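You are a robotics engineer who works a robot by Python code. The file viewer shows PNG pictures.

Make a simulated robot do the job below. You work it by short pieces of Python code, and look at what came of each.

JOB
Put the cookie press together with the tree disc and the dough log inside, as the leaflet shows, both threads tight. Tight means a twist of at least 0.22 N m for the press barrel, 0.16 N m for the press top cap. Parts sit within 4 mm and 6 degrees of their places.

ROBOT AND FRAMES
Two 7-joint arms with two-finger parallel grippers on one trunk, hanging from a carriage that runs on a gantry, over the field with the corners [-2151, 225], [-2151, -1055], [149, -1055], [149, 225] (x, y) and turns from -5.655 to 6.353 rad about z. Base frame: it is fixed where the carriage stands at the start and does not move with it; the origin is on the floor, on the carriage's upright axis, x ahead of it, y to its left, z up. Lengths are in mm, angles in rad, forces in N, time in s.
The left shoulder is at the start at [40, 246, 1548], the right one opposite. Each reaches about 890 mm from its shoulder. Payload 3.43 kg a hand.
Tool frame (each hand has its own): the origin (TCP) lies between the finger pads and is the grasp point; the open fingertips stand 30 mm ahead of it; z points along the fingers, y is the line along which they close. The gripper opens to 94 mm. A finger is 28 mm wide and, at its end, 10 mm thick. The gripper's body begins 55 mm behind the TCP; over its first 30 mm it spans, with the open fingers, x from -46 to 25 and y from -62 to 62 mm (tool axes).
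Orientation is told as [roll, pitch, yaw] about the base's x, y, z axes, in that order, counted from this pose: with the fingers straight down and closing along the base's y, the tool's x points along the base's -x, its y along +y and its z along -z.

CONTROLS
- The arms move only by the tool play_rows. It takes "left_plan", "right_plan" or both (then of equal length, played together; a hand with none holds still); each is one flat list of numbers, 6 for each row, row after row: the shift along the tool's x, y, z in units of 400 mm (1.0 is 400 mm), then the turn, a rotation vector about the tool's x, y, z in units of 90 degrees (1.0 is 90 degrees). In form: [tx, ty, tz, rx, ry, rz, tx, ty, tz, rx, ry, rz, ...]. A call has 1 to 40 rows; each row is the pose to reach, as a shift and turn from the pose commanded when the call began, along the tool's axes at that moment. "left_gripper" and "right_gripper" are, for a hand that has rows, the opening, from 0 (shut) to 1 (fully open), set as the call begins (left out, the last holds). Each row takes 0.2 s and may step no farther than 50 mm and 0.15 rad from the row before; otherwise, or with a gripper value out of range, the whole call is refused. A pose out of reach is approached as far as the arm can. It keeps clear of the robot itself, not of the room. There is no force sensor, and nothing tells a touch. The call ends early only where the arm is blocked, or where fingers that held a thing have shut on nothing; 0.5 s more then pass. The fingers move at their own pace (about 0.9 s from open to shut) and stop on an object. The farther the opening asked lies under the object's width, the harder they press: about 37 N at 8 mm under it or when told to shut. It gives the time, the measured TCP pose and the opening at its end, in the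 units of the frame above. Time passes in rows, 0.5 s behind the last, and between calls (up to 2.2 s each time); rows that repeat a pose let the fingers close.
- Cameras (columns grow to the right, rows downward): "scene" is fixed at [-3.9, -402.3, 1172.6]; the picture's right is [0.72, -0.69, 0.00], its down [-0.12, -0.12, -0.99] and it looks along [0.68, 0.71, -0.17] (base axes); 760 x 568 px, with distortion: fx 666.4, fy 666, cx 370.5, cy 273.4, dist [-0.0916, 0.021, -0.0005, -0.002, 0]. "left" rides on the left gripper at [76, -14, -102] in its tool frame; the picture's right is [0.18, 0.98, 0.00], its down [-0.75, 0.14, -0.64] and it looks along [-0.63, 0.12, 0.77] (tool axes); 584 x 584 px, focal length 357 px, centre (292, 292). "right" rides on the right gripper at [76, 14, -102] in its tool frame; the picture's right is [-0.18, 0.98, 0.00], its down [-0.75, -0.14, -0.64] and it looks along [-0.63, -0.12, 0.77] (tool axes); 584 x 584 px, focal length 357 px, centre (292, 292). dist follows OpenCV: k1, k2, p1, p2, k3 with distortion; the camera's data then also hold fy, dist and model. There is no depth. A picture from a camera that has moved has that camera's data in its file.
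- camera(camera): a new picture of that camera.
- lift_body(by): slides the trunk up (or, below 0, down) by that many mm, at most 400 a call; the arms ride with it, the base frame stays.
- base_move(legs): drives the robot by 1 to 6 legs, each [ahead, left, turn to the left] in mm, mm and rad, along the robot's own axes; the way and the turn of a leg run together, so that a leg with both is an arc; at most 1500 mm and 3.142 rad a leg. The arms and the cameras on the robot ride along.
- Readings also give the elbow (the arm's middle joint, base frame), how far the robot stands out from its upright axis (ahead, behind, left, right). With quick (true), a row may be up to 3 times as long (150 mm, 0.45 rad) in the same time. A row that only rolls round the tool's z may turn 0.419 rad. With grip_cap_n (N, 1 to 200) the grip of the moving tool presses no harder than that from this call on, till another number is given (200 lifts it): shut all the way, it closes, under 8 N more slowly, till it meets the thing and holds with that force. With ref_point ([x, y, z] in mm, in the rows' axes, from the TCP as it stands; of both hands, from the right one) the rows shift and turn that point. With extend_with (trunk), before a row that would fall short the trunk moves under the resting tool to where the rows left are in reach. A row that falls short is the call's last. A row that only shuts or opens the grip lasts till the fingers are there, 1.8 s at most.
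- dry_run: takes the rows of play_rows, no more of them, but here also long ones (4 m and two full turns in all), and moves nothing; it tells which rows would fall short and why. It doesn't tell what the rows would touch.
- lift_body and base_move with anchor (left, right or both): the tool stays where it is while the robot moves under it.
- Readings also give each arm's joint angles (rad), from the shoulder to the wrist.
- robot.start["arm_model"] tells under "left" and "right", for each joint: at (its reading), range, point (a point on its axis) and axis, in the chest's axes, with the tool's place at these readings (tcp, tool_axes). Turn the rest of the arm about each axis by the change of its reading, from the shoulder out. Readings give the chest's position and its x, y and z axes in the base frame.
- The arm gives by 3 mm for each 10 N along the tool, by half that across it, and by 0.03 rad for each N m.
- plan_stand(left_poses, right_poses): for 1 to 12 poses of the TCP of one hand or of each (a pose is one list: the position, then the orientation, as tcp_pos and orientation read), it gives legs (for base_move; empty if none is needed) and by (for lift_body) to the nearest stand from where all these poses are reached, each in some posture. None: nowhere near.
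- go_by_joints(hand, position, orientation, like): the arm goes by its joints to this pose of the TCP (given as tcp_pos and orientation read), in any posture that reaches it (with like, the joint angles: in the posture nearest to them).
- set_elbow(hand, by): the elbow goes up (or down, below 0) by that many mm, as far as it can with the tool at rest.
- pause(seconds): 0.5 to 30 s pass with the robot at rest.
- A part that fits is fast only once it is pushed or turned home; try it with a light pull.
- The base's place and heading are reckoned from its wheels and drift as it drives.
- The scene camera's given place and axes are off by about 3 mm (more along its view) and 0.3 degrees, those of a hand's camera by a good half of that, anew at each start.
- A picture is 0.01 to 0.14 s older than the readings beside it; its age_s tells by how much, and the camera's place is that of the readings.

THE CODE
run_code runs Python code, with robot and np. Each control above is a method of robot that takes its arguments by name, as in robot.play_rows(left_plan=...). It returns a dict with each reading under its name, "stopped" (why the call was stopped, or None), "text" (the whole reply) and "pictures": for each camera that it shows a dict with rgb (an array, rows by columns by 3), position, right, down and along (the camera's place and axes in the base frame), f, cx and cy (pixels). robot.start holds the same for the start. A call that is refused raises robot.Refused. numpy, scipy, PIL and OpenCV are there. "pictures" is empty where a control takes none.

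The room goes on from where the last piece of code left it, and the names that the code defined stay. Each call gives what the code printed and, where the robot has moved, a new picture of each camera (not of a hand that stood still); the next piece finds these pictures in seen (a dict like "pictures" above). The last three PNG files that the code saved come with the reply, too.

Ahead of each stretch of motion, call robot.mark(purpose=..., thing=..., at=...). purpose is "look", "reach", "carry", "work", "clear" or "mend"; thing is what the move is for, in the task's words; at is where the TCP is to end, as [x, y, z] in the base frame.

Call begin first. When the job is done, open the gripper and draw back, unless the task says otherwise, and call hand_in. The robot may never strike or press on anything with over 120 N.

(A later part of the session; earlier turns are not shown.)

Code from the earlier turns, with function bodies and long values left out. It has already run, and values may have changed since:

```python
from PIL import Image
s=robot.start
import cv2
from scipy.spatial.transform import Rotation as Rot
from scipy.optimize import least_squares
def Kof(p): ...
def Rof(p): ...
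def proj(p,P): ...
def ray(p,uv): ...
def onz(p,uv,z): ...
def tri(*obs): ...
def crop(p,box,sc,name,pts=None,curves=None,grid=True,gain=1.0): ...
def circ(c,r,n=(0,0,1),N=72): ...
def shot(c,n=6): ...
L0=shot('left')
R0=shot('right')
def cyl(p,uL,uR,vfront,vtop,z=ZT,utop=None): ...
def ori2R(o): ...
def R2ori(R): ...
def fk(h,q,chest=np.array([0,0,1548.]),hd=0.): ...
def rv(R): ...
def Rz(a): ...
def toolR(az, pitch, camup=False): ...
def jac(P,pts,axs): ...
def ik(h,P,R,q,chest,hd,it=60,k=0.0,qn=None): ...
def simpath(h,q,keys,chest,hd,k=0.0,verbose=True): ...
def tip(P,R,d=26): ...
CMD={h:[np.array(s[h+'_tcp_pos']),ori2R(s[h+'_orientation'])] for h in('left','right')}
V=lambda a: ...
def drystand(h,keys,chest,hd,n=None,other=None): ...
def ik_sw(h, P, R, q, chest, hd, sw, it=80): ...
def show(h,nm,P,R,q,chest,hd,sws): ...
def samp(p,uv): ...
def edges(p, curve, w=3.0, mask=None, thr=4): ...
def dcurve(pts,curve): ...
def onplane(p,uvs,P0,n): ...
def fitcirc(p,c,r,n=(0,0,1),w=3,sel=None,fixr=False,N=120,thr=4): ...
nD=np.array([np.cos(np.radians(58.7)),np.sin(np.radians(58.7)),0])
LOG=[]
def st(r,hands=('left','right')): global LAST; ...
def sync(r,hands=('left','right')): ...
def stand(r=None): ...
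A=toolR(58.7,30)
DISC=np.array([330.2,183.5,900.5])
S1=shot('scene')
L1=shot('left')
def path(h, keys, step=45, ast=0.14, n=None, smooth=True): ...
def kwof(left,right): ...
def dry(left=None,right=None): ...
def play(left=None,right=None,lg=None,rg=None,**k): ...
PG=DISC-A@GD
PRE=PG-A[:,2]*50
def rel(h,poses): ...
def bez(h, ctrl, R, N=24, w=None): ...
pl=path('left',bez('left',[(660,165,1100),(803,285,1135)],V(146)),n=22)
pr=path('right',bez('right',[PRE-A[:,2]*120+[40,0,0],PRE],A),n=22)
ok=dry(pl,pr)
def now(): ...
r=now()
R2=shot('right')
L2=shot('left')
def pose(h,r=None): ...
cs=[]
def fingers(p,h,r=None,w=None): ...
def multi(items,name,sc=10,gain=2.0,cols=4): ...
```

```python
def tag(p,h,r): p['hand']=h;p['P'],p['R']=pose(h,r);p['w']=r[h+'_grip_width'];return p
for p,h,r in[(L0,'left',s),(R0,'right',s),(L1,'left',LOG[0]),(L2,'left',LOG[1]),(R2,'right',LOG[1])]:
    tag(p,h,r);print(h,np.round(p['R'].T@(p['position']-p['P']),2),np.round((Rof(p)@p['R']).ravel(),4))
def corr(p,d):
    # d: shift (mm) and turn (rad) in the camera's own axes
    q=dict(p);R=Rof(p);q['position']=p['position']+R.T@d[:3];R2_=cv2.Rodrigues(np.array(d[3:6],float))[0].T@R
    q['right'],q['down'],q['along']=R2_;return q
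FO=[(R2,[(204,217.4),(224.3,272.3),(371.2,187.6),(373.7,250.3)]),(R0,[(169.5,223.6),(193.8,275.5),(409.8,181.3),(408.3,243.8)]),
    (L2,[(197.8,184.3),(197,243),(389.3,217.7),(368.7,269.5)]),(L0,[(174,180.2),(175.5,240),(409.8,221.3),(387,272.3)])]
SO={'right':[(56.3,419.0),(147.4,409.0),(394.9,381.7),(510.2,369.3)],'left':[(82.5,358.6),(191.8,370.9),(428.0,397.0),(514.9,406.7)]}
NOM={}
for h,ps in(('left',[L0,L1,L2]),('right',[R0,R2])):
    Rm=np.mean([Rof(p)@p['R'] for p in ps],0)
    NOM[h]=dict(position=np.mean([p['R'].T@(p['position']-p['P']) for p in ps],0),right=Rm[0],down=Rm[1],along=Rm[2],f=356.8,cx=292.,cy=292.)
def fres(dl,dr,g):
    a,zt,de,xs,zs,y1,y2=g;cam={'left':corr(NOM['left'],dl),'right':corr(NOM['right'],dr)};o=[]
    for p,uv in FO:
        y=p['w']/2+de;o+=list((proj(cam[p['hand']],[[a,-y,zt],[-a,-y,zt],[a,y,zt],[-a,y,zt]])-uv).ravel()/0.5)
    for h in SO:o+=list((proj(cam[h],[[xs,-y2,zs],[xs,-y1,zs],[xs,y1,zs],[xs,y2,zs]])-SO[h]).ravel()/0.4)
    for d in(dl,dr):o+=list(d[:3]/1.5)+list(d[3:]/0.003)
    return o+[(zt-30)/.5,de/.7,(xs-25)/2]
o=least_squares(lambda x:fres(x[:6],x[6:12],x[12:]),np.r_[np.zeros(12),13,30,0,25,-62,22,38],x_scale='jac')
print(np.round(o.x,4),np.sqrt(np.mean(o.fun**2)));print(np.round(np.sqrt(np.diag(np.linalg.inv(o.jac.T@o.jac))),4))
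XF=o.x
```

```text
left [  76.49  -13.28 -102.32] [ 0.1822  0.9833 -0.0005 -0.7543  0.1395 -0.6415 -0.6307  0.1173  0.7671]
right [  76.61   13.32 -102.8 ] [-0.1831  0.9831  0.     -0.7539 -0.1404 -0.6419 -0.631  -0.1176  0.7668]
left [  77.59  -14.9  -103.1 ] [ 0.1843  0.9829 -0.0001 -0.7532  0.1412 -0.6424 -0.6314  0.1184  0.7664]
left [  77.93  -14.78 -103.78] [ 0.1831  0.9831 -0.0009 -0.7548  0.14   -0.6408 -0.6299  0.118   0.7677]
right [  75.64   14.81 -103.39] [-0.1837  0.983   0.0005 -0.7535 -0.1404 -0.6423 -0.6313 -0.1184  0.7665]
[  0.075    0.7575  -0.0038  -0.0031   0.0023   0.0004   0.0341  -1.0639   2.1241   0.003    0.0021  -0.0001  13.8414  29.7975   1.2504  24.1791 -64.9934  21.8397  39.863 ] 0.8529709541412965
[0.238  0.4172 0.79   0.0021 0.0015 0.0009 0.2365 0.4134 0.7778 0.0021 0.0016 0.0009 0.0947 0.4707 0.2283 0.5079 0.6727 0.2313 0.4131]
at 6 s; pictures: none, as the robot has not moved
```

```python
MNT={'left':XF[:6].copy(),'right':XF[6:12].copy()};DS=np.zeros(6)
def cam(p,mnt=None,dp=None,db=None,ds=None):
    if 'hand' not in p: return corr(p,DS if ds is None else ds)
    c=corr(NOM[p['hand']],(mnt or MNT)[p['hand']]);P,R=p['P'],p['R']
    if dp is not None: P=P+dp[:3];R=cv2.Rodrigues(np.array(dp[3:],float))[0]@R
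    if db is not None and p.get('old'): Z=cv2.Rodrigues(np.array([0,0,db[2]]))[0];P=Z@P+[db[0],db[1],0];R=Z@R
    q=dict(p);q['position']=P+R@c['position'];q['right'],q['down'],q['along']=Rof(c)@R.T;return q
L0['old']=R0['old']=True
# circles: name -> function of the parameter dict
PAR=dict(zt=862.5,rx=550.3,ry=126.7,rz=886,rri=27.8,rro=33.5,cx=716,cy=175,cz=880.5,cr=32.3,ch=5.5,bx=801,by=285,bz=988,bri=23.5,dx=614.3,dy=243.8,dz=936,dr=21.5,
         kx=329.5,ky=184,kz=899.6,kr=26.8,kaz=np.radians(58.7),k1=-75.5,k2=75.5)
def dsc(q,k):
    n=np.array([np.cos(q['kaz']),np.sin(q['kaz']),0]);t=np.array([n[1],-n[0],0]);return np.array([q['kx'],q['ky'],q['kz']])+t*k-1.25*n,q['kr'],n
Z=(0,0,1)
CIR=dict(ringi=lambda q:((q['rx'],q['ry'],q['rz']),q['rri'],Z),ringo=lambda q:((q['rx'],q['ry'],q['rz']),q['rro'],Z),ringb=lambda q:((q['rx'],q['ry'],q['zt']),q['rro'],Z),
  capo=lambda q:((q['cx'],q['cy'],q['cz']),q['cr'],Z),caph=lambda q:((q['cx'],q['cy'],q['cz']),q['ch'],Z),capb=lambda q:((q['cx'],q['cy'],q['zt']),q['cr'],Z),
  bari=lambda q:((q['bx'],q['by'],q['bz']),q['bri'],Z),barb=lambda q:((q['bx'],q['by'],q['zt']),q['bri'],Z),disc=lambda q:dsc(q,0))
PICS=dict(S=S1,L0=L0,L1=L1,L2=L2,R0=R0,R2=R2);OBS=[]
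def addobs(pn,cn,side=None,w=3,sel2=None,N=80):
    p=cam(PICS[pn]);c,r,n=CIR[cn](PAR);v=p['position']-np.array(c);v[2]=0;v/=np.linalg.norm(v)
    def sel(cv,d):
        m=np.ones(len(cv),bool) if side is None else (d@v*side>0.15*r)
        return m if sel2 is None else m&sel2(cv,d)
    c,r,e,m=fitcirc(p,c,r,n,w=w,sel=sel,N=N);OBS.append((pn,cn,e));print(pn,cn,np.round(c,1),round(2*r,1),round(m,2),len(e))
for pn in('R0','L1','L2','S'):
    addobs(pn,'ringo',-1,w=2.5);addobs(pn,'ringb',1,w=2.5)
    if pn!='S':addobs(pn,'ringi',None,w=2.5)
for pn in('L1','L2','S'):
    addobs(pn,'capo',None,w=3 if pn=='S' else 2);addobs(pn,'capb',1,w=2.5)
    if pn!='S':addobs(pn,'caph',N=24)
addobs('L2','bari',w=2.5);addobs('L2','barb',-1,sel2=lambda cv,d:cv[:,1]>107)
for pn in('S','R2'):addobs(pn,'disc',sel2=lambda cv,d:d[:,2]>-11)
def view(pn,box,sc,name):
    crop(PICS[pn],box,sc,name,pts=np.vstack([e for a,b,e in OBS if a==pn]))
view('S',(350,340,500,440),9,'a.png');view('L2',(230,70,540,290),5,'b.png');view('L1',(160,140,340,360),5,'c.png')
```

```text
R0 ringo [550.2 127.4 886. ] 66.9 0.18 37
R0 ringb [550.2 127.4 862.5] 67.0 0.18 36
R0 ringi [550.3 127.5 886. ] 55.5 0.09 81
L1 ringo [551.8 127.8 886. ] 67.1 0.12 36
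L1 ringb [552.1 127.8 862.5] 67.1 0.18 37
L1 ringi [552.2 127.7 886. ] 55.1 0.16 81
L2 ringo [553.  127.9 886. ] 67.1 0.16 36
L2 ringb [552.9 128.1 862.5] 66.8 0.15 37
L2 ringi [552.8 128.  886. ] 55.7 0.12 81
S ringo [552.2 125.4 886. ] 66.6 0.16 37
S ringb [551.2 124.6 862.5] 66.6 0.26 36
L1 capo [718.6 176.2 880.5] 64.6 0.16 81
L1 capb [719.  176.2 862.5] 64.9 0.14 36
L1 caph [718.8 176.2 880.5] 11.2 0.02 25
L2 capo [720.3 176.8 880.5] 65.0 0.15 81
L2 capb [713.  173.  862.5] 67.8 0.2 38
L2 caph [720.2 176.7 880.5] 11.4 0.04 25
S capo [719.  173.5 880.5] 64.8 0.29 81
S capb [718.5 172.9 862.5] 63.9 0.05 36
L2 bari [802.4 285.2 988. ] 48.2 0.38 68
L2 barb [804.9 286.7 862.5] 47.6 0.04 27
S disc [329.7 182.4 900.9] 53.5 0.21 51
R2 disc [328.9 182.9 898. ] 53.7 0.05 51
at 6 s; pictures: a.png, b.png, c.png
```

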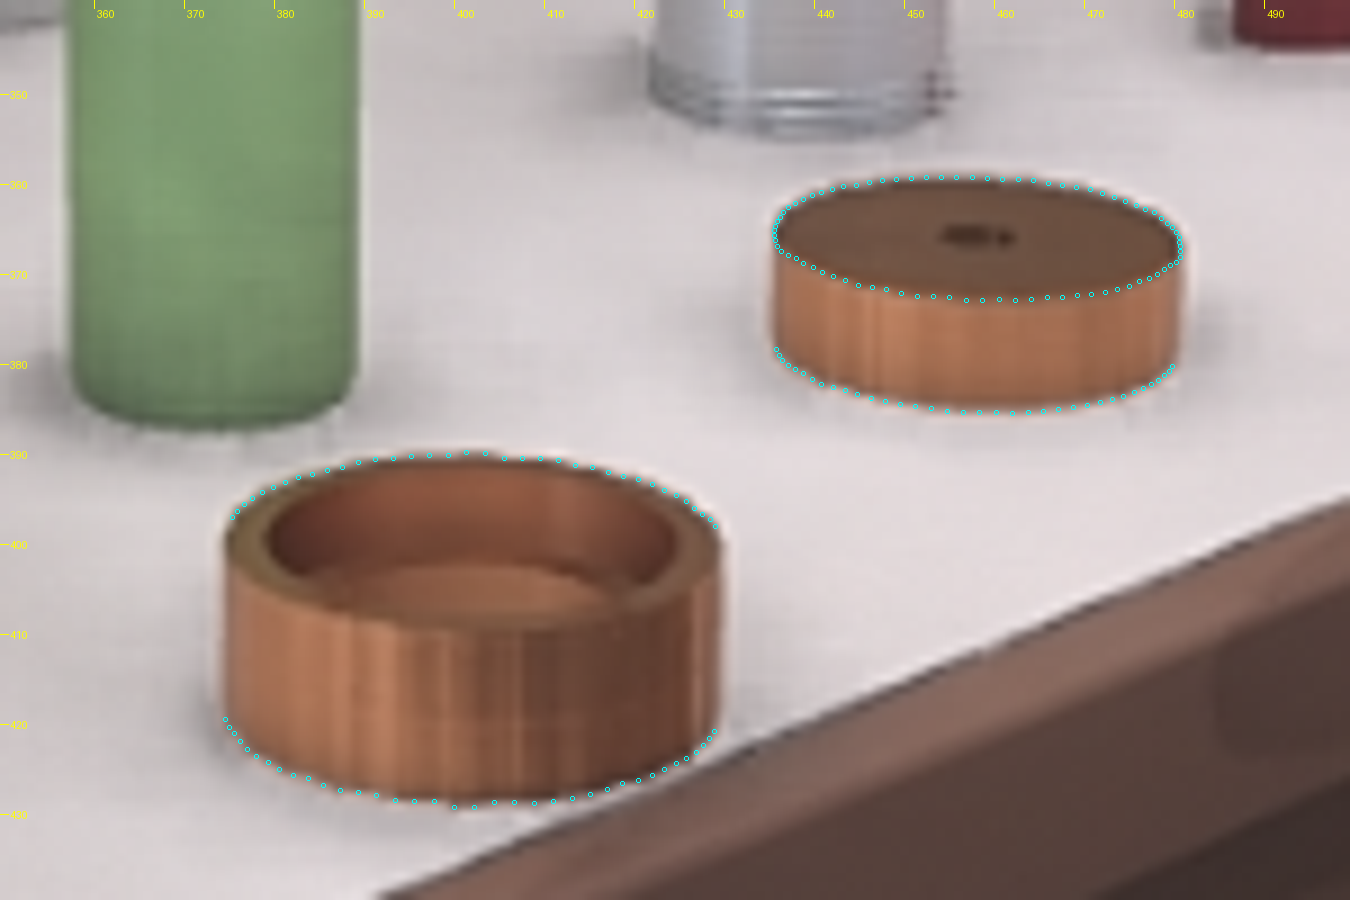

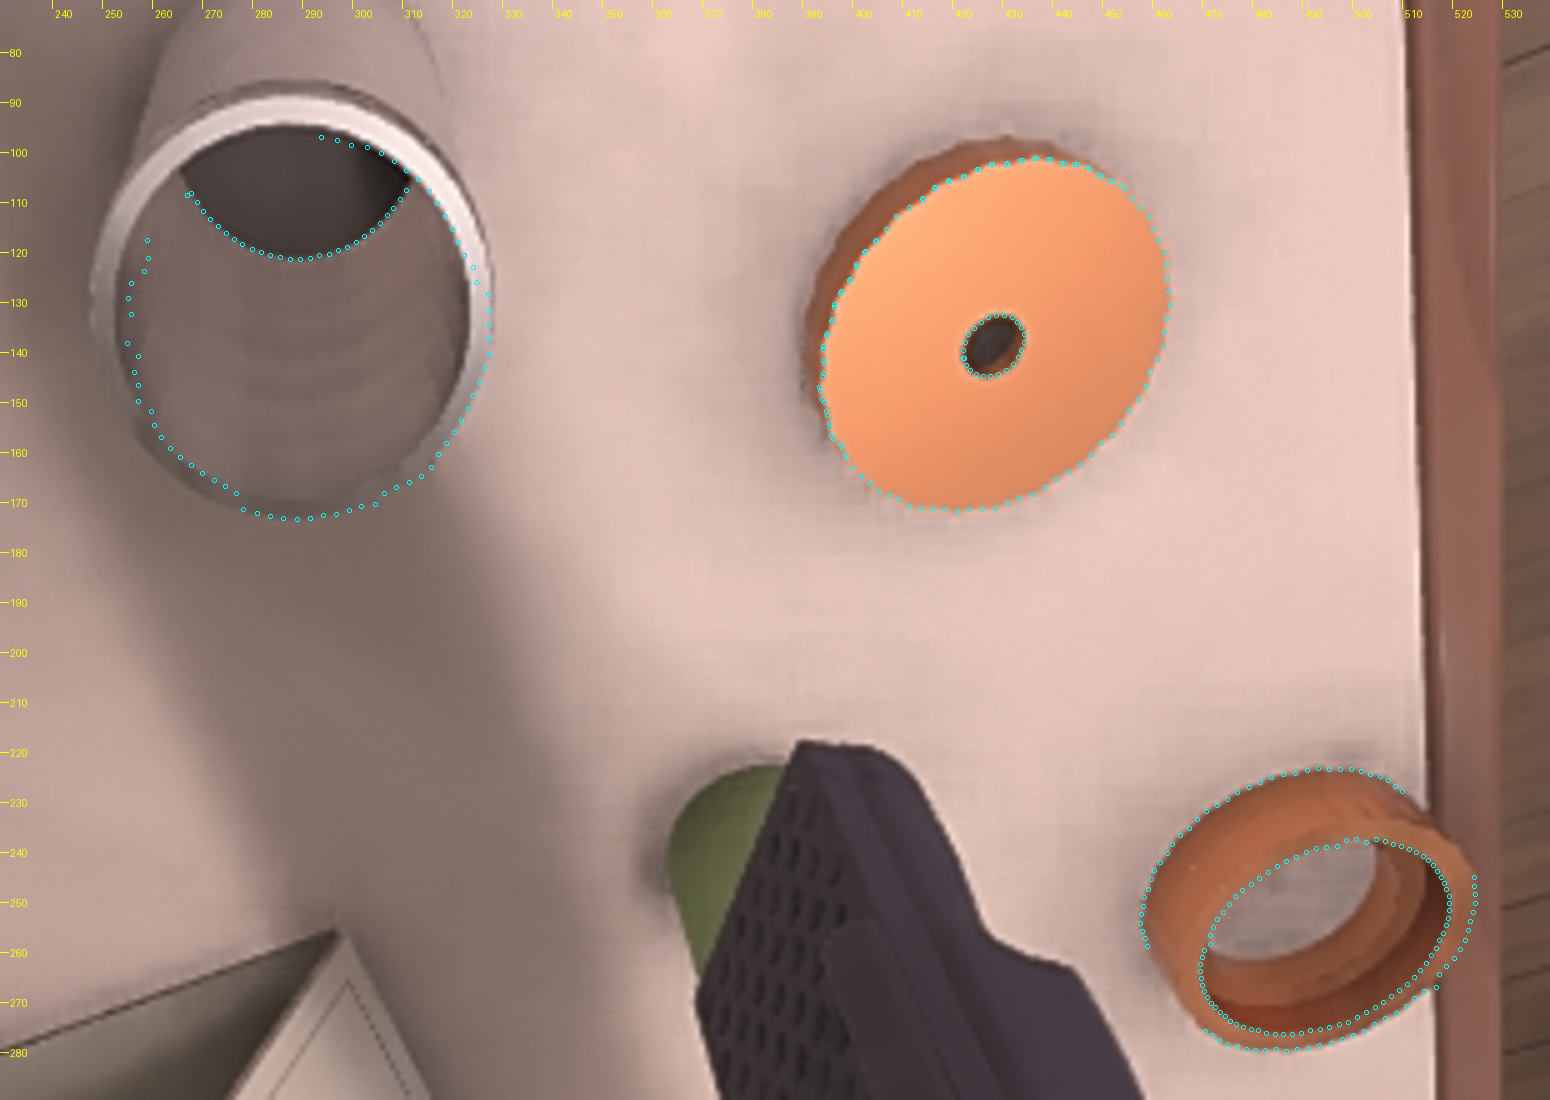

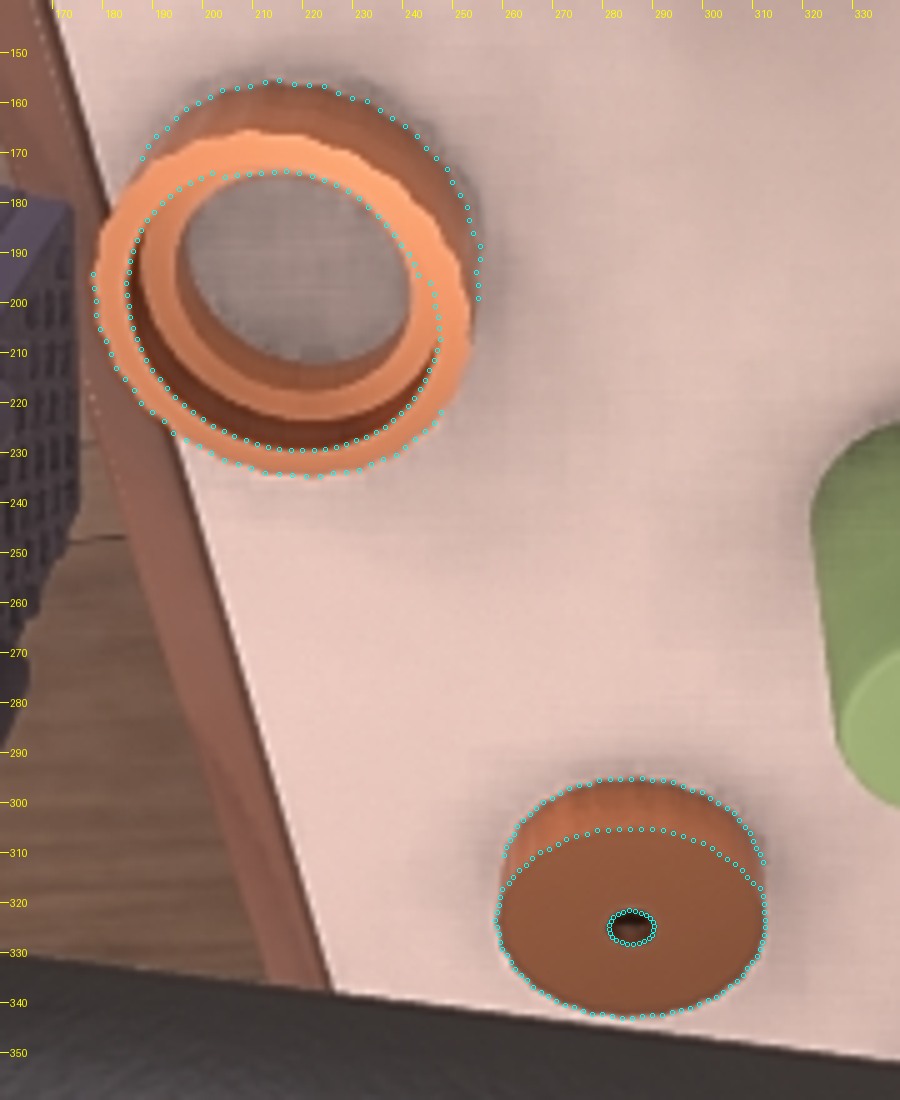

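```python
OBS=[o for o in OBS if o[:2] not in[('L2','capb'),('L2','bari')]]
PAR.update(cx=720.2,cy=176.7,bx=805,by=286.7)
addobs('L2','capb',1,w=2);addobs('L2','bari',w=1.6,sel2=lambda cv,d:cv[:,1]<150)
addobs('S','bari',1,w=2.5,N=40)
GEO=XF[12:].copy();DB=np.zeros(3);DP={}
def bundle():
    global DS,DB,GEO
    ks=list(PAR);pn=[k for k in PICS if 'hand' in PICS[k]]
    x0=np.r_[MNT['left'],MNT['right'],GEO,DS,DB,[PAR[k] for k in ks],np.concatenate([DP.get(k,np.zeros(6)) for k in pn])];n0=28+len(ks)
    def f(x):
        q=dict(zip(ks,x[28:n0]));m={'left':x[:6],'right':x[6:12]};dp=dict(zip(pn,x[n0:].reshape(-1,6)))
        o=fres(x[:6],x[6:12],x[12:19])+list(x[19:22]/[3,3,5])+list(x[22:25]/.005)+list(x[25:28]/[1.5,1.5,.003])
        C={k:cam(p,m,dp.get(k),x[25:28],x[19:25]) for k,p in PICS.items()}
        for a,b,e in OBS:
            c,r,n=CIR[b](q);e=e[::3];o+=list(dcurve(e,proj(C[a],circ(c,r,n,90)))/(0.2*np.sqrt(len(e)/3)))
        c,r,n=dsc(q,0)
        for uv,z in[((167,177.5),926),((222,96),926)]:o.append((onz(C['L0'],uv,z)-c-1.25*n)@n/.4)
        for k in pn:o+=list(dp[k][:3]/.4)+list(dp[k][3:]/.001)
        return np.r_[o,(x[28:n0]-x0[28:n0])/50]
    o=least_squares(f,x0,x_scale='jac',loss='soft_l1',f_scale=2,max_nfev=12);x=o.x
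    MNT['left'],MNT['right'],GEO,DS,DB=x[:6],x[6:12],x[12:19],x[19:25],x[25:28];PAR.update(zip(ks,x[28:n0]));DP.update(zip(pn,x[n0:].reshape(-1,6)))
    sd=np.sqrt(np.diag(np.linalg.pinv(o.jac.T@o.jac)))
    print('rms',np.sqrt(np.mean(o.fun**2)));print(np.round(x[:28],4));print({k:(round(float(PAR[k]),2),round(float(d),1)) for k,d in zip(ks,sd[28:])});print({k:np.round(v,3) for k,v in DP.items()})
bundle()
```

```text
L2 capb [721.1 176.8 862.5] 63.3 0.26 37
L2 bari [805.2 286.4 988. ] 47.8 0.06 52
S bari [792.7 270.3 988. ] 34.4 1.15 18
rms 0.5912888283661598
[  0.0034   0.4625   0.6979  -0.0031   0.0028  -0.0001   0.0794  -1.4255   2.8319   0.0019   0.0019   0.0003  13.7573  30.0802   1.1145  24.0505 -64.3369  21.8051  39.7971   0.3289  -0.2772   0.7235
  -0.0019  -0.0024  -0.0031   1.2943   0.2528  -0.0011]
{'zt': (860.41, 0.7), 'rx': (552.65, 0.4), 'ry': (127.47, 0.4), 'rz': (884.21, 0.6), 'rri': (27.77, 0.1), 'rro': (33.58, 0.1), 'cx': (720.16, 0.4), 'cy': (176.31, 0.4), 'cz': (878.46, 0.7), 'cr': (32.46, 0.1), 'ch': (5.68, 0.1), 'bx': (805.01, 0.5), 'by': (286.53, 0.4), 'bz': (984.98, 0.7), 'bri': (23.98, 0.1), 'dx': (614.3, 50.0), 'dy': (243.8, 50.0), 'dz': (936.0, 50.0), 'dr': (21.5, 50.0), 'kx': (330.25, 0.7), 'ky': (185.18, 0.9), 'kz': (898.38, 0.5), 'kr': (26.93, 0.1), 'kaz': (1.03, 0.0), 'k1': (-75.5, 50.0), 'k2': (75.5, 50.0)}
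{'L0': array([ 0.042,  0.071,  0.   ,  0.   , -0.   ,  0.   ]), 'L1': array([-0.298, -0.025,  0.019, -0.   , -0.   ,  0.   ]), 'L2': array([ 0.282, -0.118, -0.38 , -0.   , -0.   ,  0.   ]), 'R0': array([ 0.042, -0.053, -0.036, -0.   , -0.   , -0.   ]), 'R2': array([-0.08 ,  0.126,  0.399,  0.   , -0.   ,  0.   ])}
at 6 s; pictures: none, as the robot has not moved
```

```python
OBS=[o for o in OBS if o[:2] not in[('L2','capb'),('S','bari')]]
bundle()
sync(LAST)
DISC=np.array([PAR['kx'],PAR['ky'],PAR['kz']]);A=toolR(np.degrees(PAR['kaz']),30);GD=np.array([-6.5,0,24.5]);PG=DISC-A@GD
pr=path('right',[(PG,A)],step=16)
if dry(None,pr):
    robot.mark(purpose='reach',thing='tree disc',at=[float(x) for x in PG])
    r=play(None,pr)
    R3=tag(shot('right'),'right',r);PICS['R3']=R3
    addobs('R3','disc',sel2=lambda cv,d:d[:,2]>-11)
    crop(R3,(150,100,430,330),5,'a.png',curves=[proj(cam(R3),circ(*dsc(PAR,0)))]+fingers(cam(R3),'right',w=67.2),gain=1.2)
```

```text
rms 0.5347392801362203
[  0.0035   0.6567   0.7084  -0.0019   0.0027   0.0002   0.0985  -1.2485   2.8414   0.003    0.0017   0.0001  13.7491  30.057    1.1156  23.9656 -64.4059  21.7945  39.7784   0.0316   0.0754   0.9537
  -0.0019  -0.0019  -0.0023   1.3051   0.1092  -0.0013]
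{'zt': (860.07, 0.7), 'rx': (552.57, 0.4), 'ry': (127.35, 0.4), 'rz': (883.82, 0.7), 'rri': (27.79, 0.1), 'rro': (33.63, 0.1), 'cx': (720.14, 0.4), 'cy': (176.17, 0.4), 'cz': (878.01, 0.7), 'cr': (32.57, 0.1), 'ch': (5.68, 0.1), 'bx': (805.23, 0.5), 'by': (286.44, 0.4), 'bz': (985.93, 1.0), 'bri': (23.98, 0.1), 'dx': (614.3, 50.0), 'dy': (243.8, 50.0), 'dz': (936.0, 50.0), 'dr': (21.5, 50.0), 'kx': (330.12, 0.7), 'ky': (184.92, 0.9), 'kz': (898.32, 0.5), 'kr': (26.9, 0.1), 'kaz': (1.03, 0.0), 'k1': (-75.5, 50.0), 'k2': (75.5, 50.0)}
{'L0': array([ 0.038,  0.065,  0.   ,  0.   , -0.   ,  0.   ]), 'L1': array([-0.292, -0.072,  0.012, -0.   , -0.   ,  0.   ]), 'L2': array([ 0.244, -0.039, -0.296, -0.   , -0.001,  0.   ]), 'R0': array([ 0.047, -0.057, -0.053, -0.   , -0.   , -0.   ]), 'R2': array([-0.049,  0.099,  0.35 ,  0.   , -0.   ,  0.   ])}
dry 0 5 every row is in reach
t 7.8 stopped None chest [146.8, 10.8, 1548.2] base [145.7, 8.6, -0.263]
  right [318.9, 165.4, 903.5] [0.013, -1.044, 1.023] w 64.9 err [ 1.3  1.5 -1.4] [0.001 0.007 0.001] q [-0.333, -0.028, -0.822, 1.154, -0.279, -0.037, -0.482] elb [43.2, -183.3, 1223.3]
  !! ["right joints allow a turn about the tool's z of: [0.698, -4.014]"]
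R3 disc [329.1 184.1 898.1] 53.4 0.05 51
at 8 s; pictures: scene, right, a.png
```

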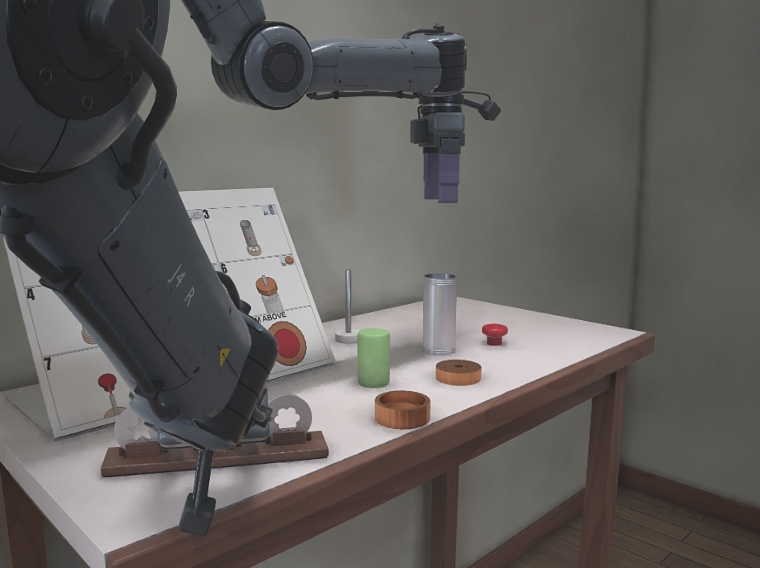

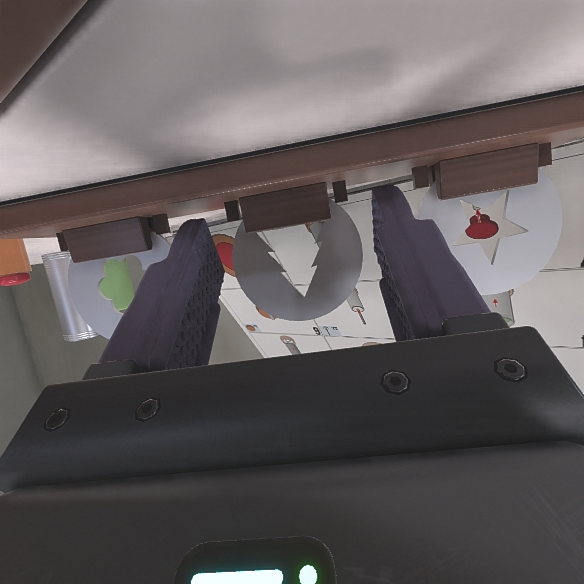

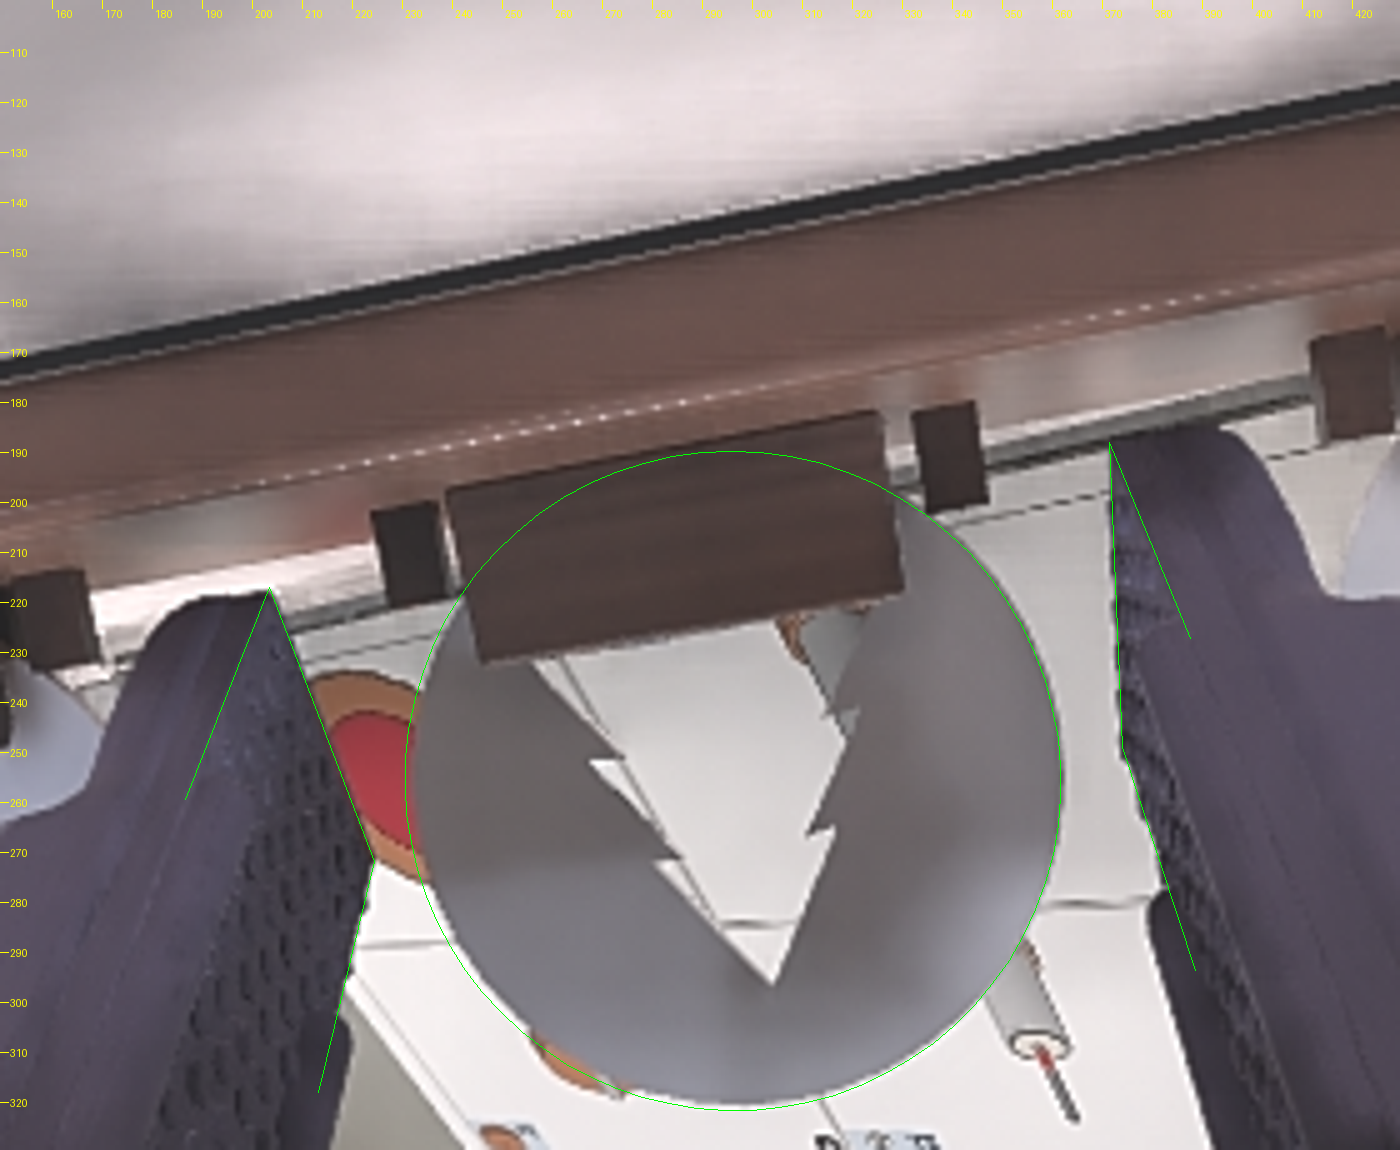

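```python
bundle()
DISC=np.array([PAR['kx'],PAR['ky'],PAR['kz']]);P,R=pose('right');print(R.T@(DISC-P-DP['R3'][:3]))
for r in LOG:
    for h in('left','right'):
        ch,hd=stand(r);p,rr,_,_=fk(h,r[h+'_joint angles'],np.array([146.2,10,1548.2]),-0.262);print(h,np.round(p-r[h+'_tcp_pos'],1),np.round(rv(rr@pose(h,r)[1].T),3))
```

```text
rms 0.5313240657780087
[  0.0008   0.6922   0.588   -0.002    0.0028   0.0002   0.0982  -1.2046   2.7193   0.003    0.0017   0.0001  13.757   30.0053   1.1377  23.9817 -64.5064  21.8068  39.8007  -0.0801  -0.1649   0.6702
  -0.002   -0.0018  -0.0025   1.3712   0.4232  -0.0016]
{'zt': (860.18, 0.6), 'rx': (552.56, 0.4), 'ry': (127.39, 0.4), 'rz': (883.94, 0.6), 'rri': (27.79, 0.1), 'rro': (33.62, 0.1), 'cx': (720.15, 0.4), 'cy': (176.21, 0.4), 'cz': (878.13, 0.7), 'cr': (32.57, 0.1), 'ch': (5.68, 0.1), 'bx': (805.23, 0.5), 'by': (286.48, 0.4), 'bz': (986.0, 1.0), 'bri': (23.99, 0.1), 'dx': (614.3, 50.0), 'dy': (243.8, 50.0), 'dz': (936.0, 50.0), 'dr': (21.5, 50.0), 'kx': (330.22, 0.6), 'ky': (185.36, 0.8), 'kz': (898.24, 0.4), 'kr': (26.92, 0.1), 'kaz': (1.03, 0.0), 'k1': (-75.5, 50.0), 'k2': (75.5, 50.0)}
{'L0': array([ 0.079,  0.135, -0.   ,  0.   , -0.   ,  0.   ]), 'L1': array([-0.29 , -0.049,  0.005, -0.   , -0.   ,  0.   ]), 'L2': array([ 0.242, -0.003, -0.305, -0.   , -0.001, -0.   ]), 'R0': array([ 0.01 , -0.104, -0.07 , -0.   , -0.   , -0.   ]), 'R2': array([-0.112,  0.301,  0.254,  0.   , -0.   ,  0.   ]), 'R3': array([ 0.062, -0.28 ,  0.107,  0.   , -0.   , -0.   ])}
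[-7.00126108  0.63942052 22.71269439]
left [-0.3 -0.6  0.3] [-0.001 -0.     0.001]
right [-0.9  0.1 -0. ] [-0.002 -0.001  0.001]
left [ 1.6 -1.  -0.1] [-0.001 -0.002 -0.003]
right [-0.5  0.9 -0.2] [ 0.001  0.    -0.001]
left [-0.6  0.6  0.1] [ 0.     0.001 -0.002]
right [ 0.6 -0.9  0.2] [-0.002 -0.001 -0.003]
at 8 s; pictures: none, as the robot has not moved
```

```python
def shift(h,d,R=None): return (CMD[h][0]+np.array(d,float),CMD[h][1] if R is None else R)
r=play(None,[shift('right',-1.3*nD+0.5*A[:,1])],rg=0,grip_cap_n=12)
R4=tag(shot('right',3),'right',r)
if 48<r['right_grip_width']<55:
    robot.mark(purpose='carry',thing='tree disc',at=[548.,115.,918.])
    r=play(None,path('right',[shift('right',[0,0,36])],step=12))
```

```text
t 9.0 stopped None chest [146.8, 10.8, 1548.2] base [145.7, 8.6, -0.263]
  right [319.1, 165.0, 903.8] [0.013, -1.042, 1.023] w 53.1 err [ 2.6  2.  -1.1] [-0.001  0.008  0.001] q [-0.335, -0.024, -0.822, 1.157, -0.281, -0.037, -0.482] elb [42.5, -182.3, 1219.6]
  !! ["right joints allow a turn about the tool's z of: [0.698, -4.014]"]
t 10.3 stopped None chest [146.8, 10.8, 1548.2] base [145.7, 8.6, -0.263]
  right [317.9, 164.0, 941.3] [0.013, -1.042, 1.023] w 52.3 err [1.4 1.  0.4] [-0.001  0.008  0.001] q [-0.398, 0.019, -0.829, 1.346, -0.271, -0.15, -0.463] elb [16.8, -191.9, 1227.4]
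  !! ["right joints allow a turn about the tool's z of: [0.698, -4.014]"]
at 10 s; pictures: scene, right
```

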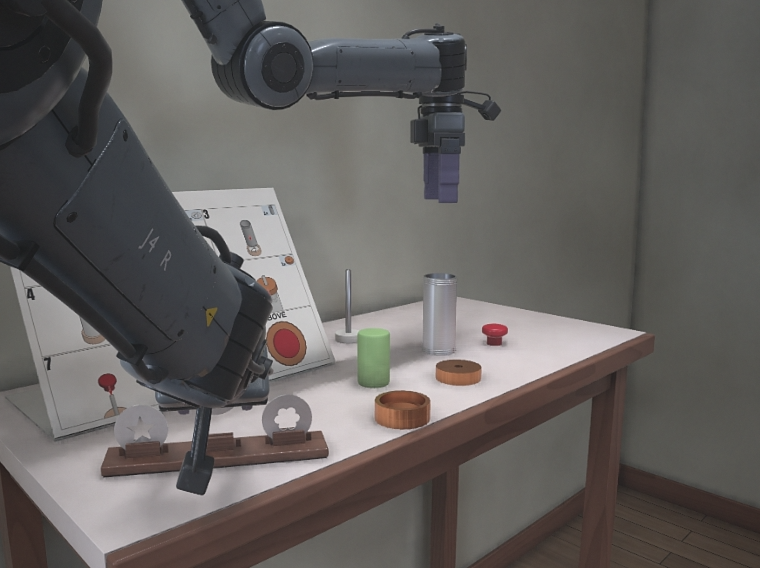

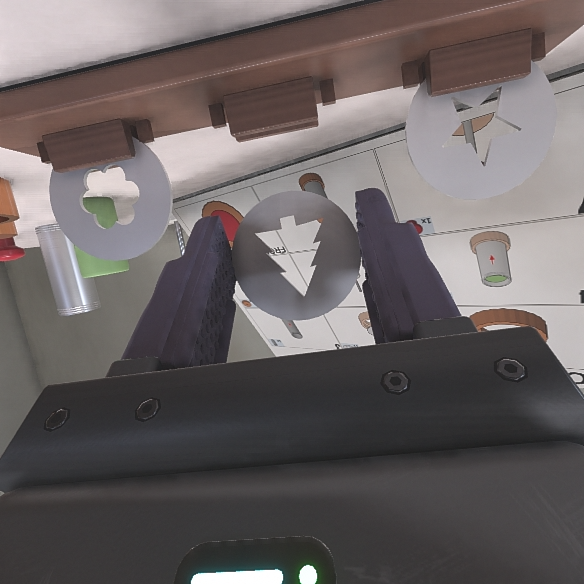

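```python
R5=tag(shot('right'),'right',LAST)
GD=np.array([-7,0,22.7]);RING=np.array([PAR['rx'],PAR['ry'],PAR['rz']])
B=toolR(65,60,1)
d0=CMD['right'][0]+CMD['right'][1]@GD;d3=RING+[0,0,90+32]
keys=[]
for t in np.linspace(0,1,31)[1:]:
    d=(1-t)**3*d0+3*t*(1-t)**2*np.array([345,140,1005])+3*t*t*(1-t)*np.array([470,115,1005])+t**3*d3
    R=toolR(58.9+6.1*t,30+30*t)@Rz(-np.pi*t);keys.append((d-R@GD,R))
pr=path('right',keys,ast=0.145)
ch,hd=stand();C=toolR(65,15,1);GR=np.array([-4,0,22.])
o=simpath('right',LAST['right_joint angles'],[('k',)+k for k in keys[9::10]],ch,hd)
simpath('right',o[-1][0],[('pl',RING+[0,0,11]-B@GD,B),('hold',RING+[0,0,-10]-C@GR,C)],ch-[0,0,90],hd)
if dry(None,pr):
    r=play(None,pr)
    R6=tag(shot('right'),'right',r)
```

```text
k          [-0.12  0.22 -1.11  1.64 -0.17 -0.53 -1.1 ] err 0.0 0.0 mx 0 marg 0.62 elb [  85. -275. 1212.] px [263. -21. 295. 231.]
k          [ 0.36  0.18 -1.31  1.58 -0.45 -0.7  -1.58] err 0.0 0.0 mx 0 marg 0.59 elb [ 235. -301. 1234.] px [665. -15. 389. 165.]
k          [ 0.8  -0.04 -1.54  1.24 -0.72 -0.53 -2.16] err 0.0 0.0 mx 0 marg 0.36 elb [ 367. -256. 1314.] px [ 689. -108.  440.  138.]
pl         [ 0.78 -0.06 -1.57  1.17 -0.67 -0.49 -2.2 ] err 0.0 0.0 mx 0 marg 0.34 elb [ 363. -249. 1219.] px [666.  75. 438. 249.]
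hold       [ 0.51  0.06 -1.61  0.93  0.06  0.39 -2.57] err 0.0 0.0 mx 0 marg 0.43 elb [ 283. -271. 1161.] px [635. 188. 482. 425.]
dry 0 24 every row is in reach
t 15.6 stopped None chest [146.2, 10.8, 1547.5] base [145.7, 8.6, -0.263]
  right [552.9, 124.0, 1028.6] [-0.006, 0.517, -2.006] w 52.3 err [ 2.6  1.4 -0.5] [-0.004  0.008  0.004] q [0.799, -0.058, -1.529, 1.208, -0.738, -0.518, -2.171] elb [369.7, -249.2, 1313.7]
  !! ["right joints allow a turn about the tool's z of: [1.745, -1.745]"]
at 16 s; pictures: scene, right
```

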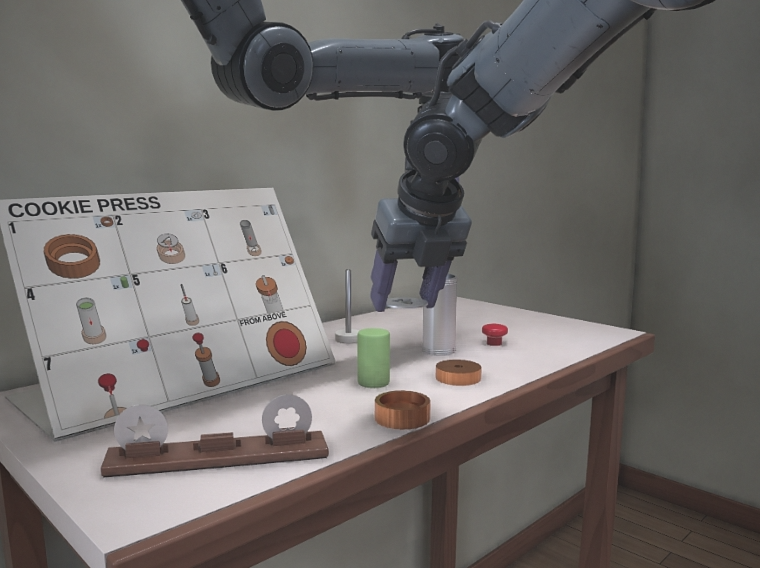

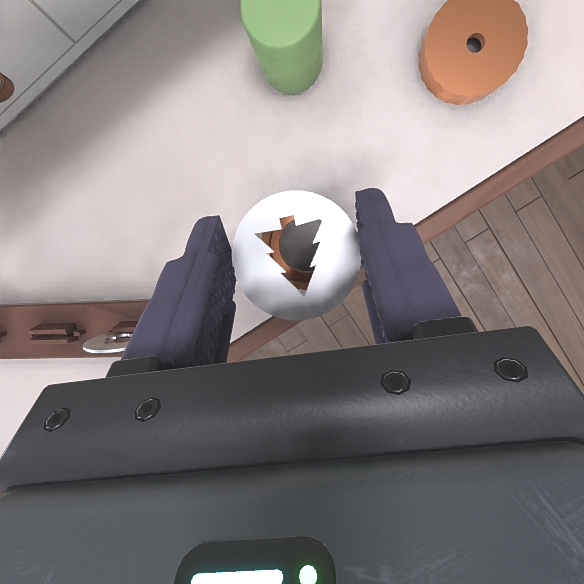

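```python
S3=shot('scene')
r=robot.lift_body(by=-90)
for h in CMD: CMD[h][0]=CMD[h][0]-[0,0,90]
st(r)
R7=tag(shot('right'),'right',r);L3=tag(shot('left'),'left',r);S4=shot('scene')
def disc_ring(p,S):
    c=cam(p);D=p['P']+p['R']@GD
    a,ra,e1,m1=fitcirc(c,D+[0,0,1.25],26.9,w=3,sel=lambda cv,d:abs(d@p['R'][:,1])<24)
    b,rb,e2,m2=fitcirc(c,RING,33.6,w=4,sel=lambda cv,d:(abs(d@p['R'][:,1])<24)&(np.linalg.norm(cv-proj(c,a),axis=1)>68),N=200)
    print('disc',a,2*ra,m1,'ring',b,2*rb,m2,'diff',b-a)
    crop(p,(200,160,400,350),6,'a.png',pts=np.vstack([e1,e2]))
    crop(S,(350,340,460,440),10,'b.png',curves=[proj(cam(S),circ(a,ra)),proj(cam(S),circ(RING,33.6))])
    return a,b
a,b=disc_ring(R7,S4)
```

```text
t 17.2 stopped None chest [148.0, 10.3, 1458.2] base [145.8, 8.6, -0.263]
  left [801.6, 285.0, 1046.0] [-0.004, 0.003, 2.551] w 75.8 err [ 2.  -1.3  0.3] [-0.    -0.002 -0.003] q [0.534, 0.243, 0.059, 1.21, 0.747, -1.831, 1.906] elb [459.2, 265.5, 1191.1]
  right [554.6, 123.3, 939.6] [-0.002, 0.52, -2.01] w 52.3 err [4.3 0.7 0.5] [-0.003  0.003 -0.002] q [0.787, -0.054, -1.51, 1.213, -0.742, -0.532, -2.183] elb [365.8, -250.5, 1219.6]
disc [556.97813952 127.97220895 917.67238306] 53.43085614075649 0.045248012011704475 ring [556.07799019 129.55071052 883.94000168] 61.868685720328486 0.20061623169030263 diff [ -0.90014934   1.57850157 -33.73238138]
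at 18 s; pictures: scene, right, left, a.png, b.png
```

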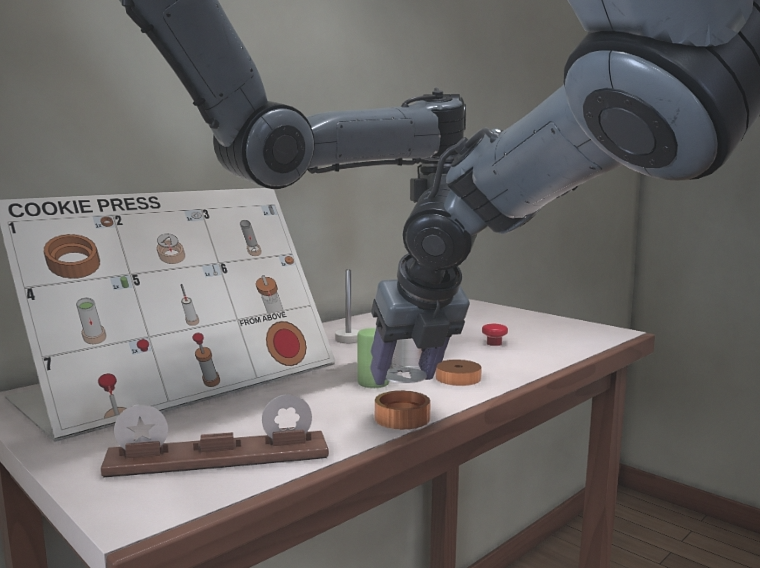

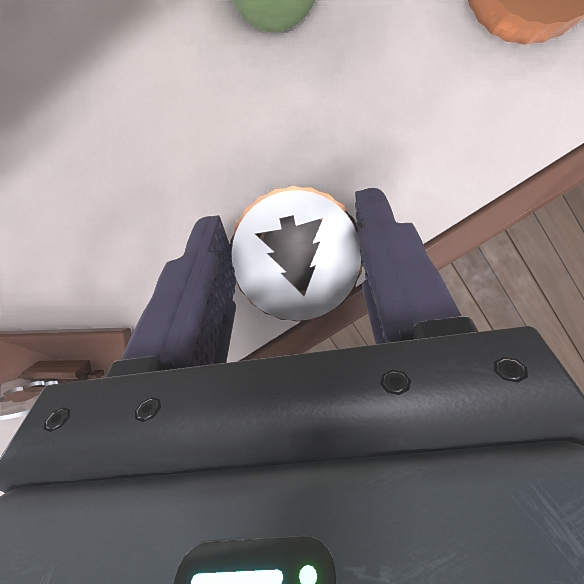

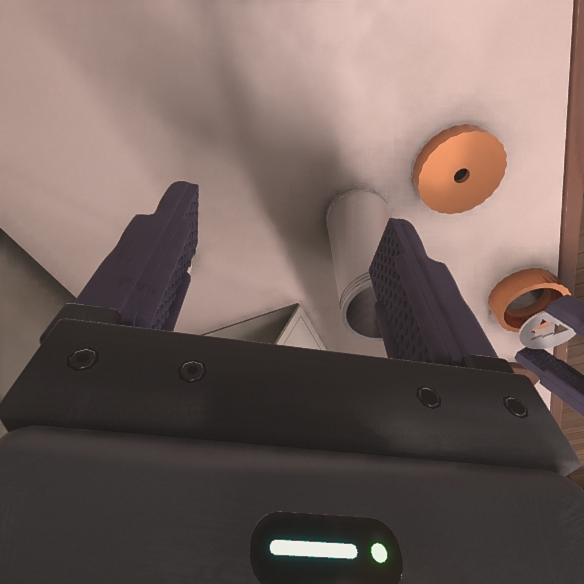

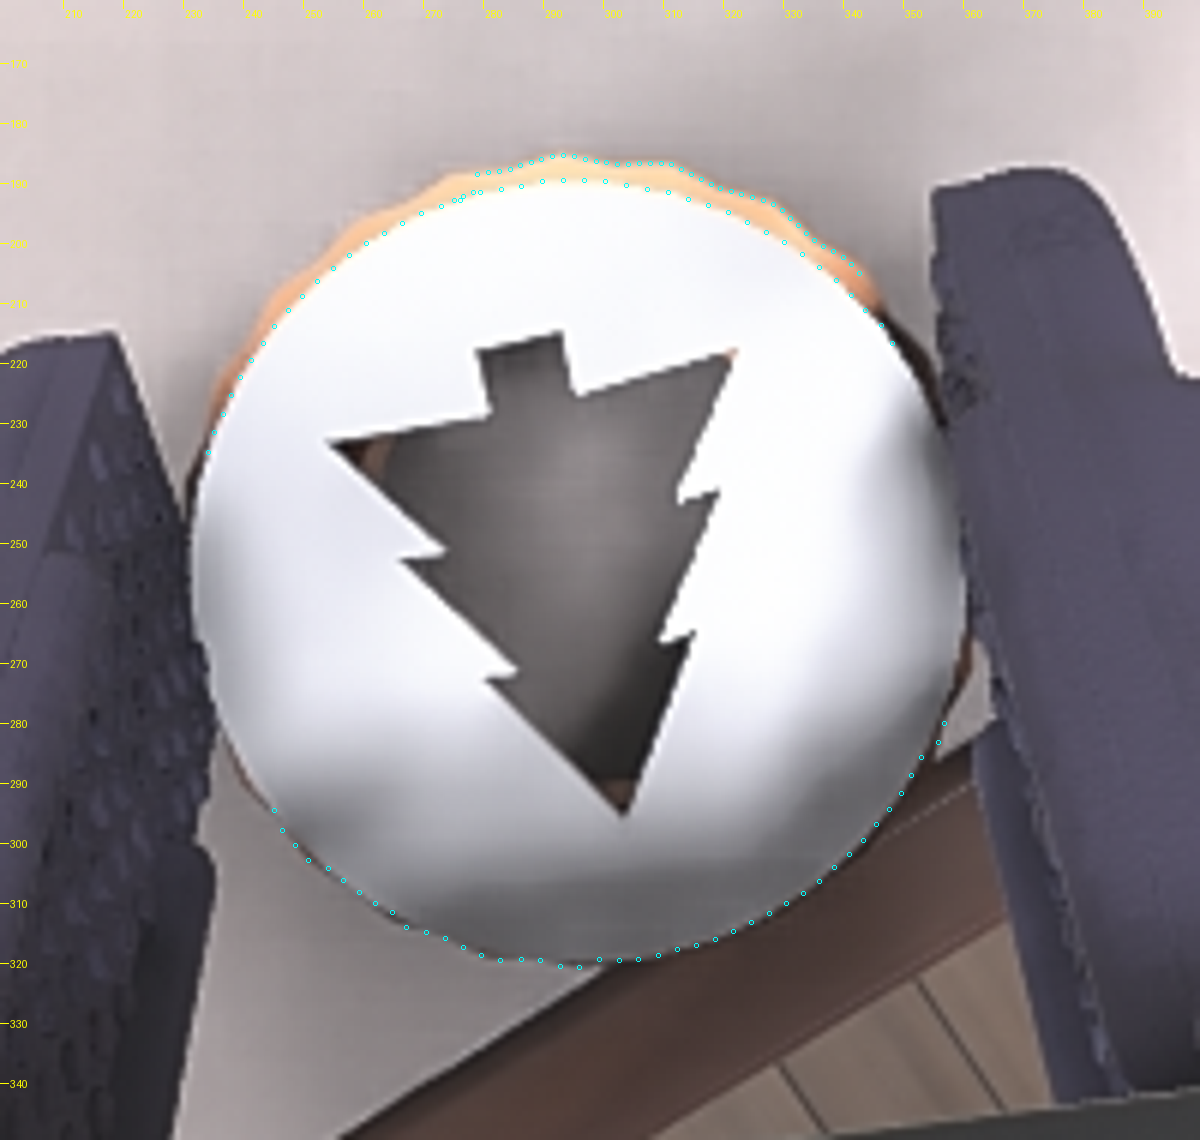

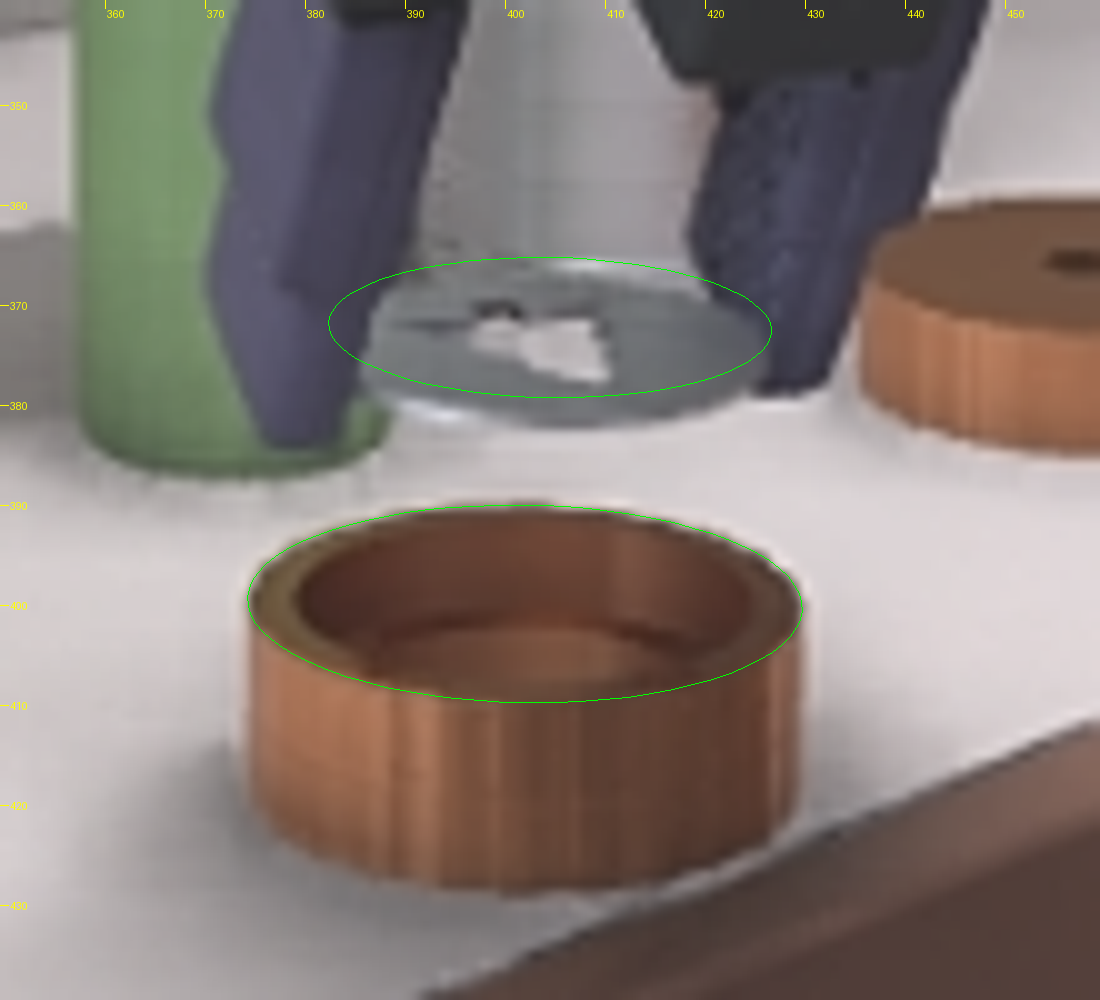

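```python
L3b=tag(shot('left'),'left',LAST);S4b=shot('scene')
print('change between shots',abs(L3b['rgb']-L3['rgb']).mean())
c=cam(L3b)
print('cap',fitcirc(c,(720,176,878),32.5)[:2])
print('barrel top guess',onz(c,(368,308),986),'bottom',onz(c,(358,187),860.2))
crop(L3b,(290,110,584,400),4,'a.png',gain=1.2)
crop(S4b,(310,250,540,440),6,'b.png',gain=1.2)
print(LAST['text'])
```

```text
change between shots 0.8079903137445007
cap (array([721.54662753, 175.75626498, 878.        ]), np.float64(32.678893904117956))
barrel top guess [717.01484962 269.55251485 986.        ] bottom [735.46131072 252.10434446 860.2       ]
clock: 17.2
left_tcp_pos: [801.6, 285.0, 1046.0]
left_orientation: [-0.004, 0.003, 2.551]
left_grip_width: 75.8
left_joint angles: [0.534, 0.243, 0.059, 1.21, 0.747, -1.831, 1.906]
left_elbow: [459.2, 265.5, 1191.1]
right_tcp_pos: [554.6, 123.3, 939.6]
right_orientation: [-0.002, 0.52, -2.01]
right_grip_width: 52.3
right_joint angles: [0.787, -0.054, -1.51, 1.213, -0.742, -0.532, -2.183]
right_elbow: [365.8, -250.5, 1219.6]
trunk travel left (down, up): [-691.0, 90.0]
robot x, y, heading: [145.8, 8.6, -0.263]
stands out: [663.0, 94.0, 490.0, 307.0]
chest position: [148.0, 10.3, 1458.2]
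chest axes: [[0.9658, -0.2591, 0.0001], [0.2591, 0.9658, 0.0], [-0.0001, 0.0, 1.0]]
at 18 s; pictures: a.png, b.png
```

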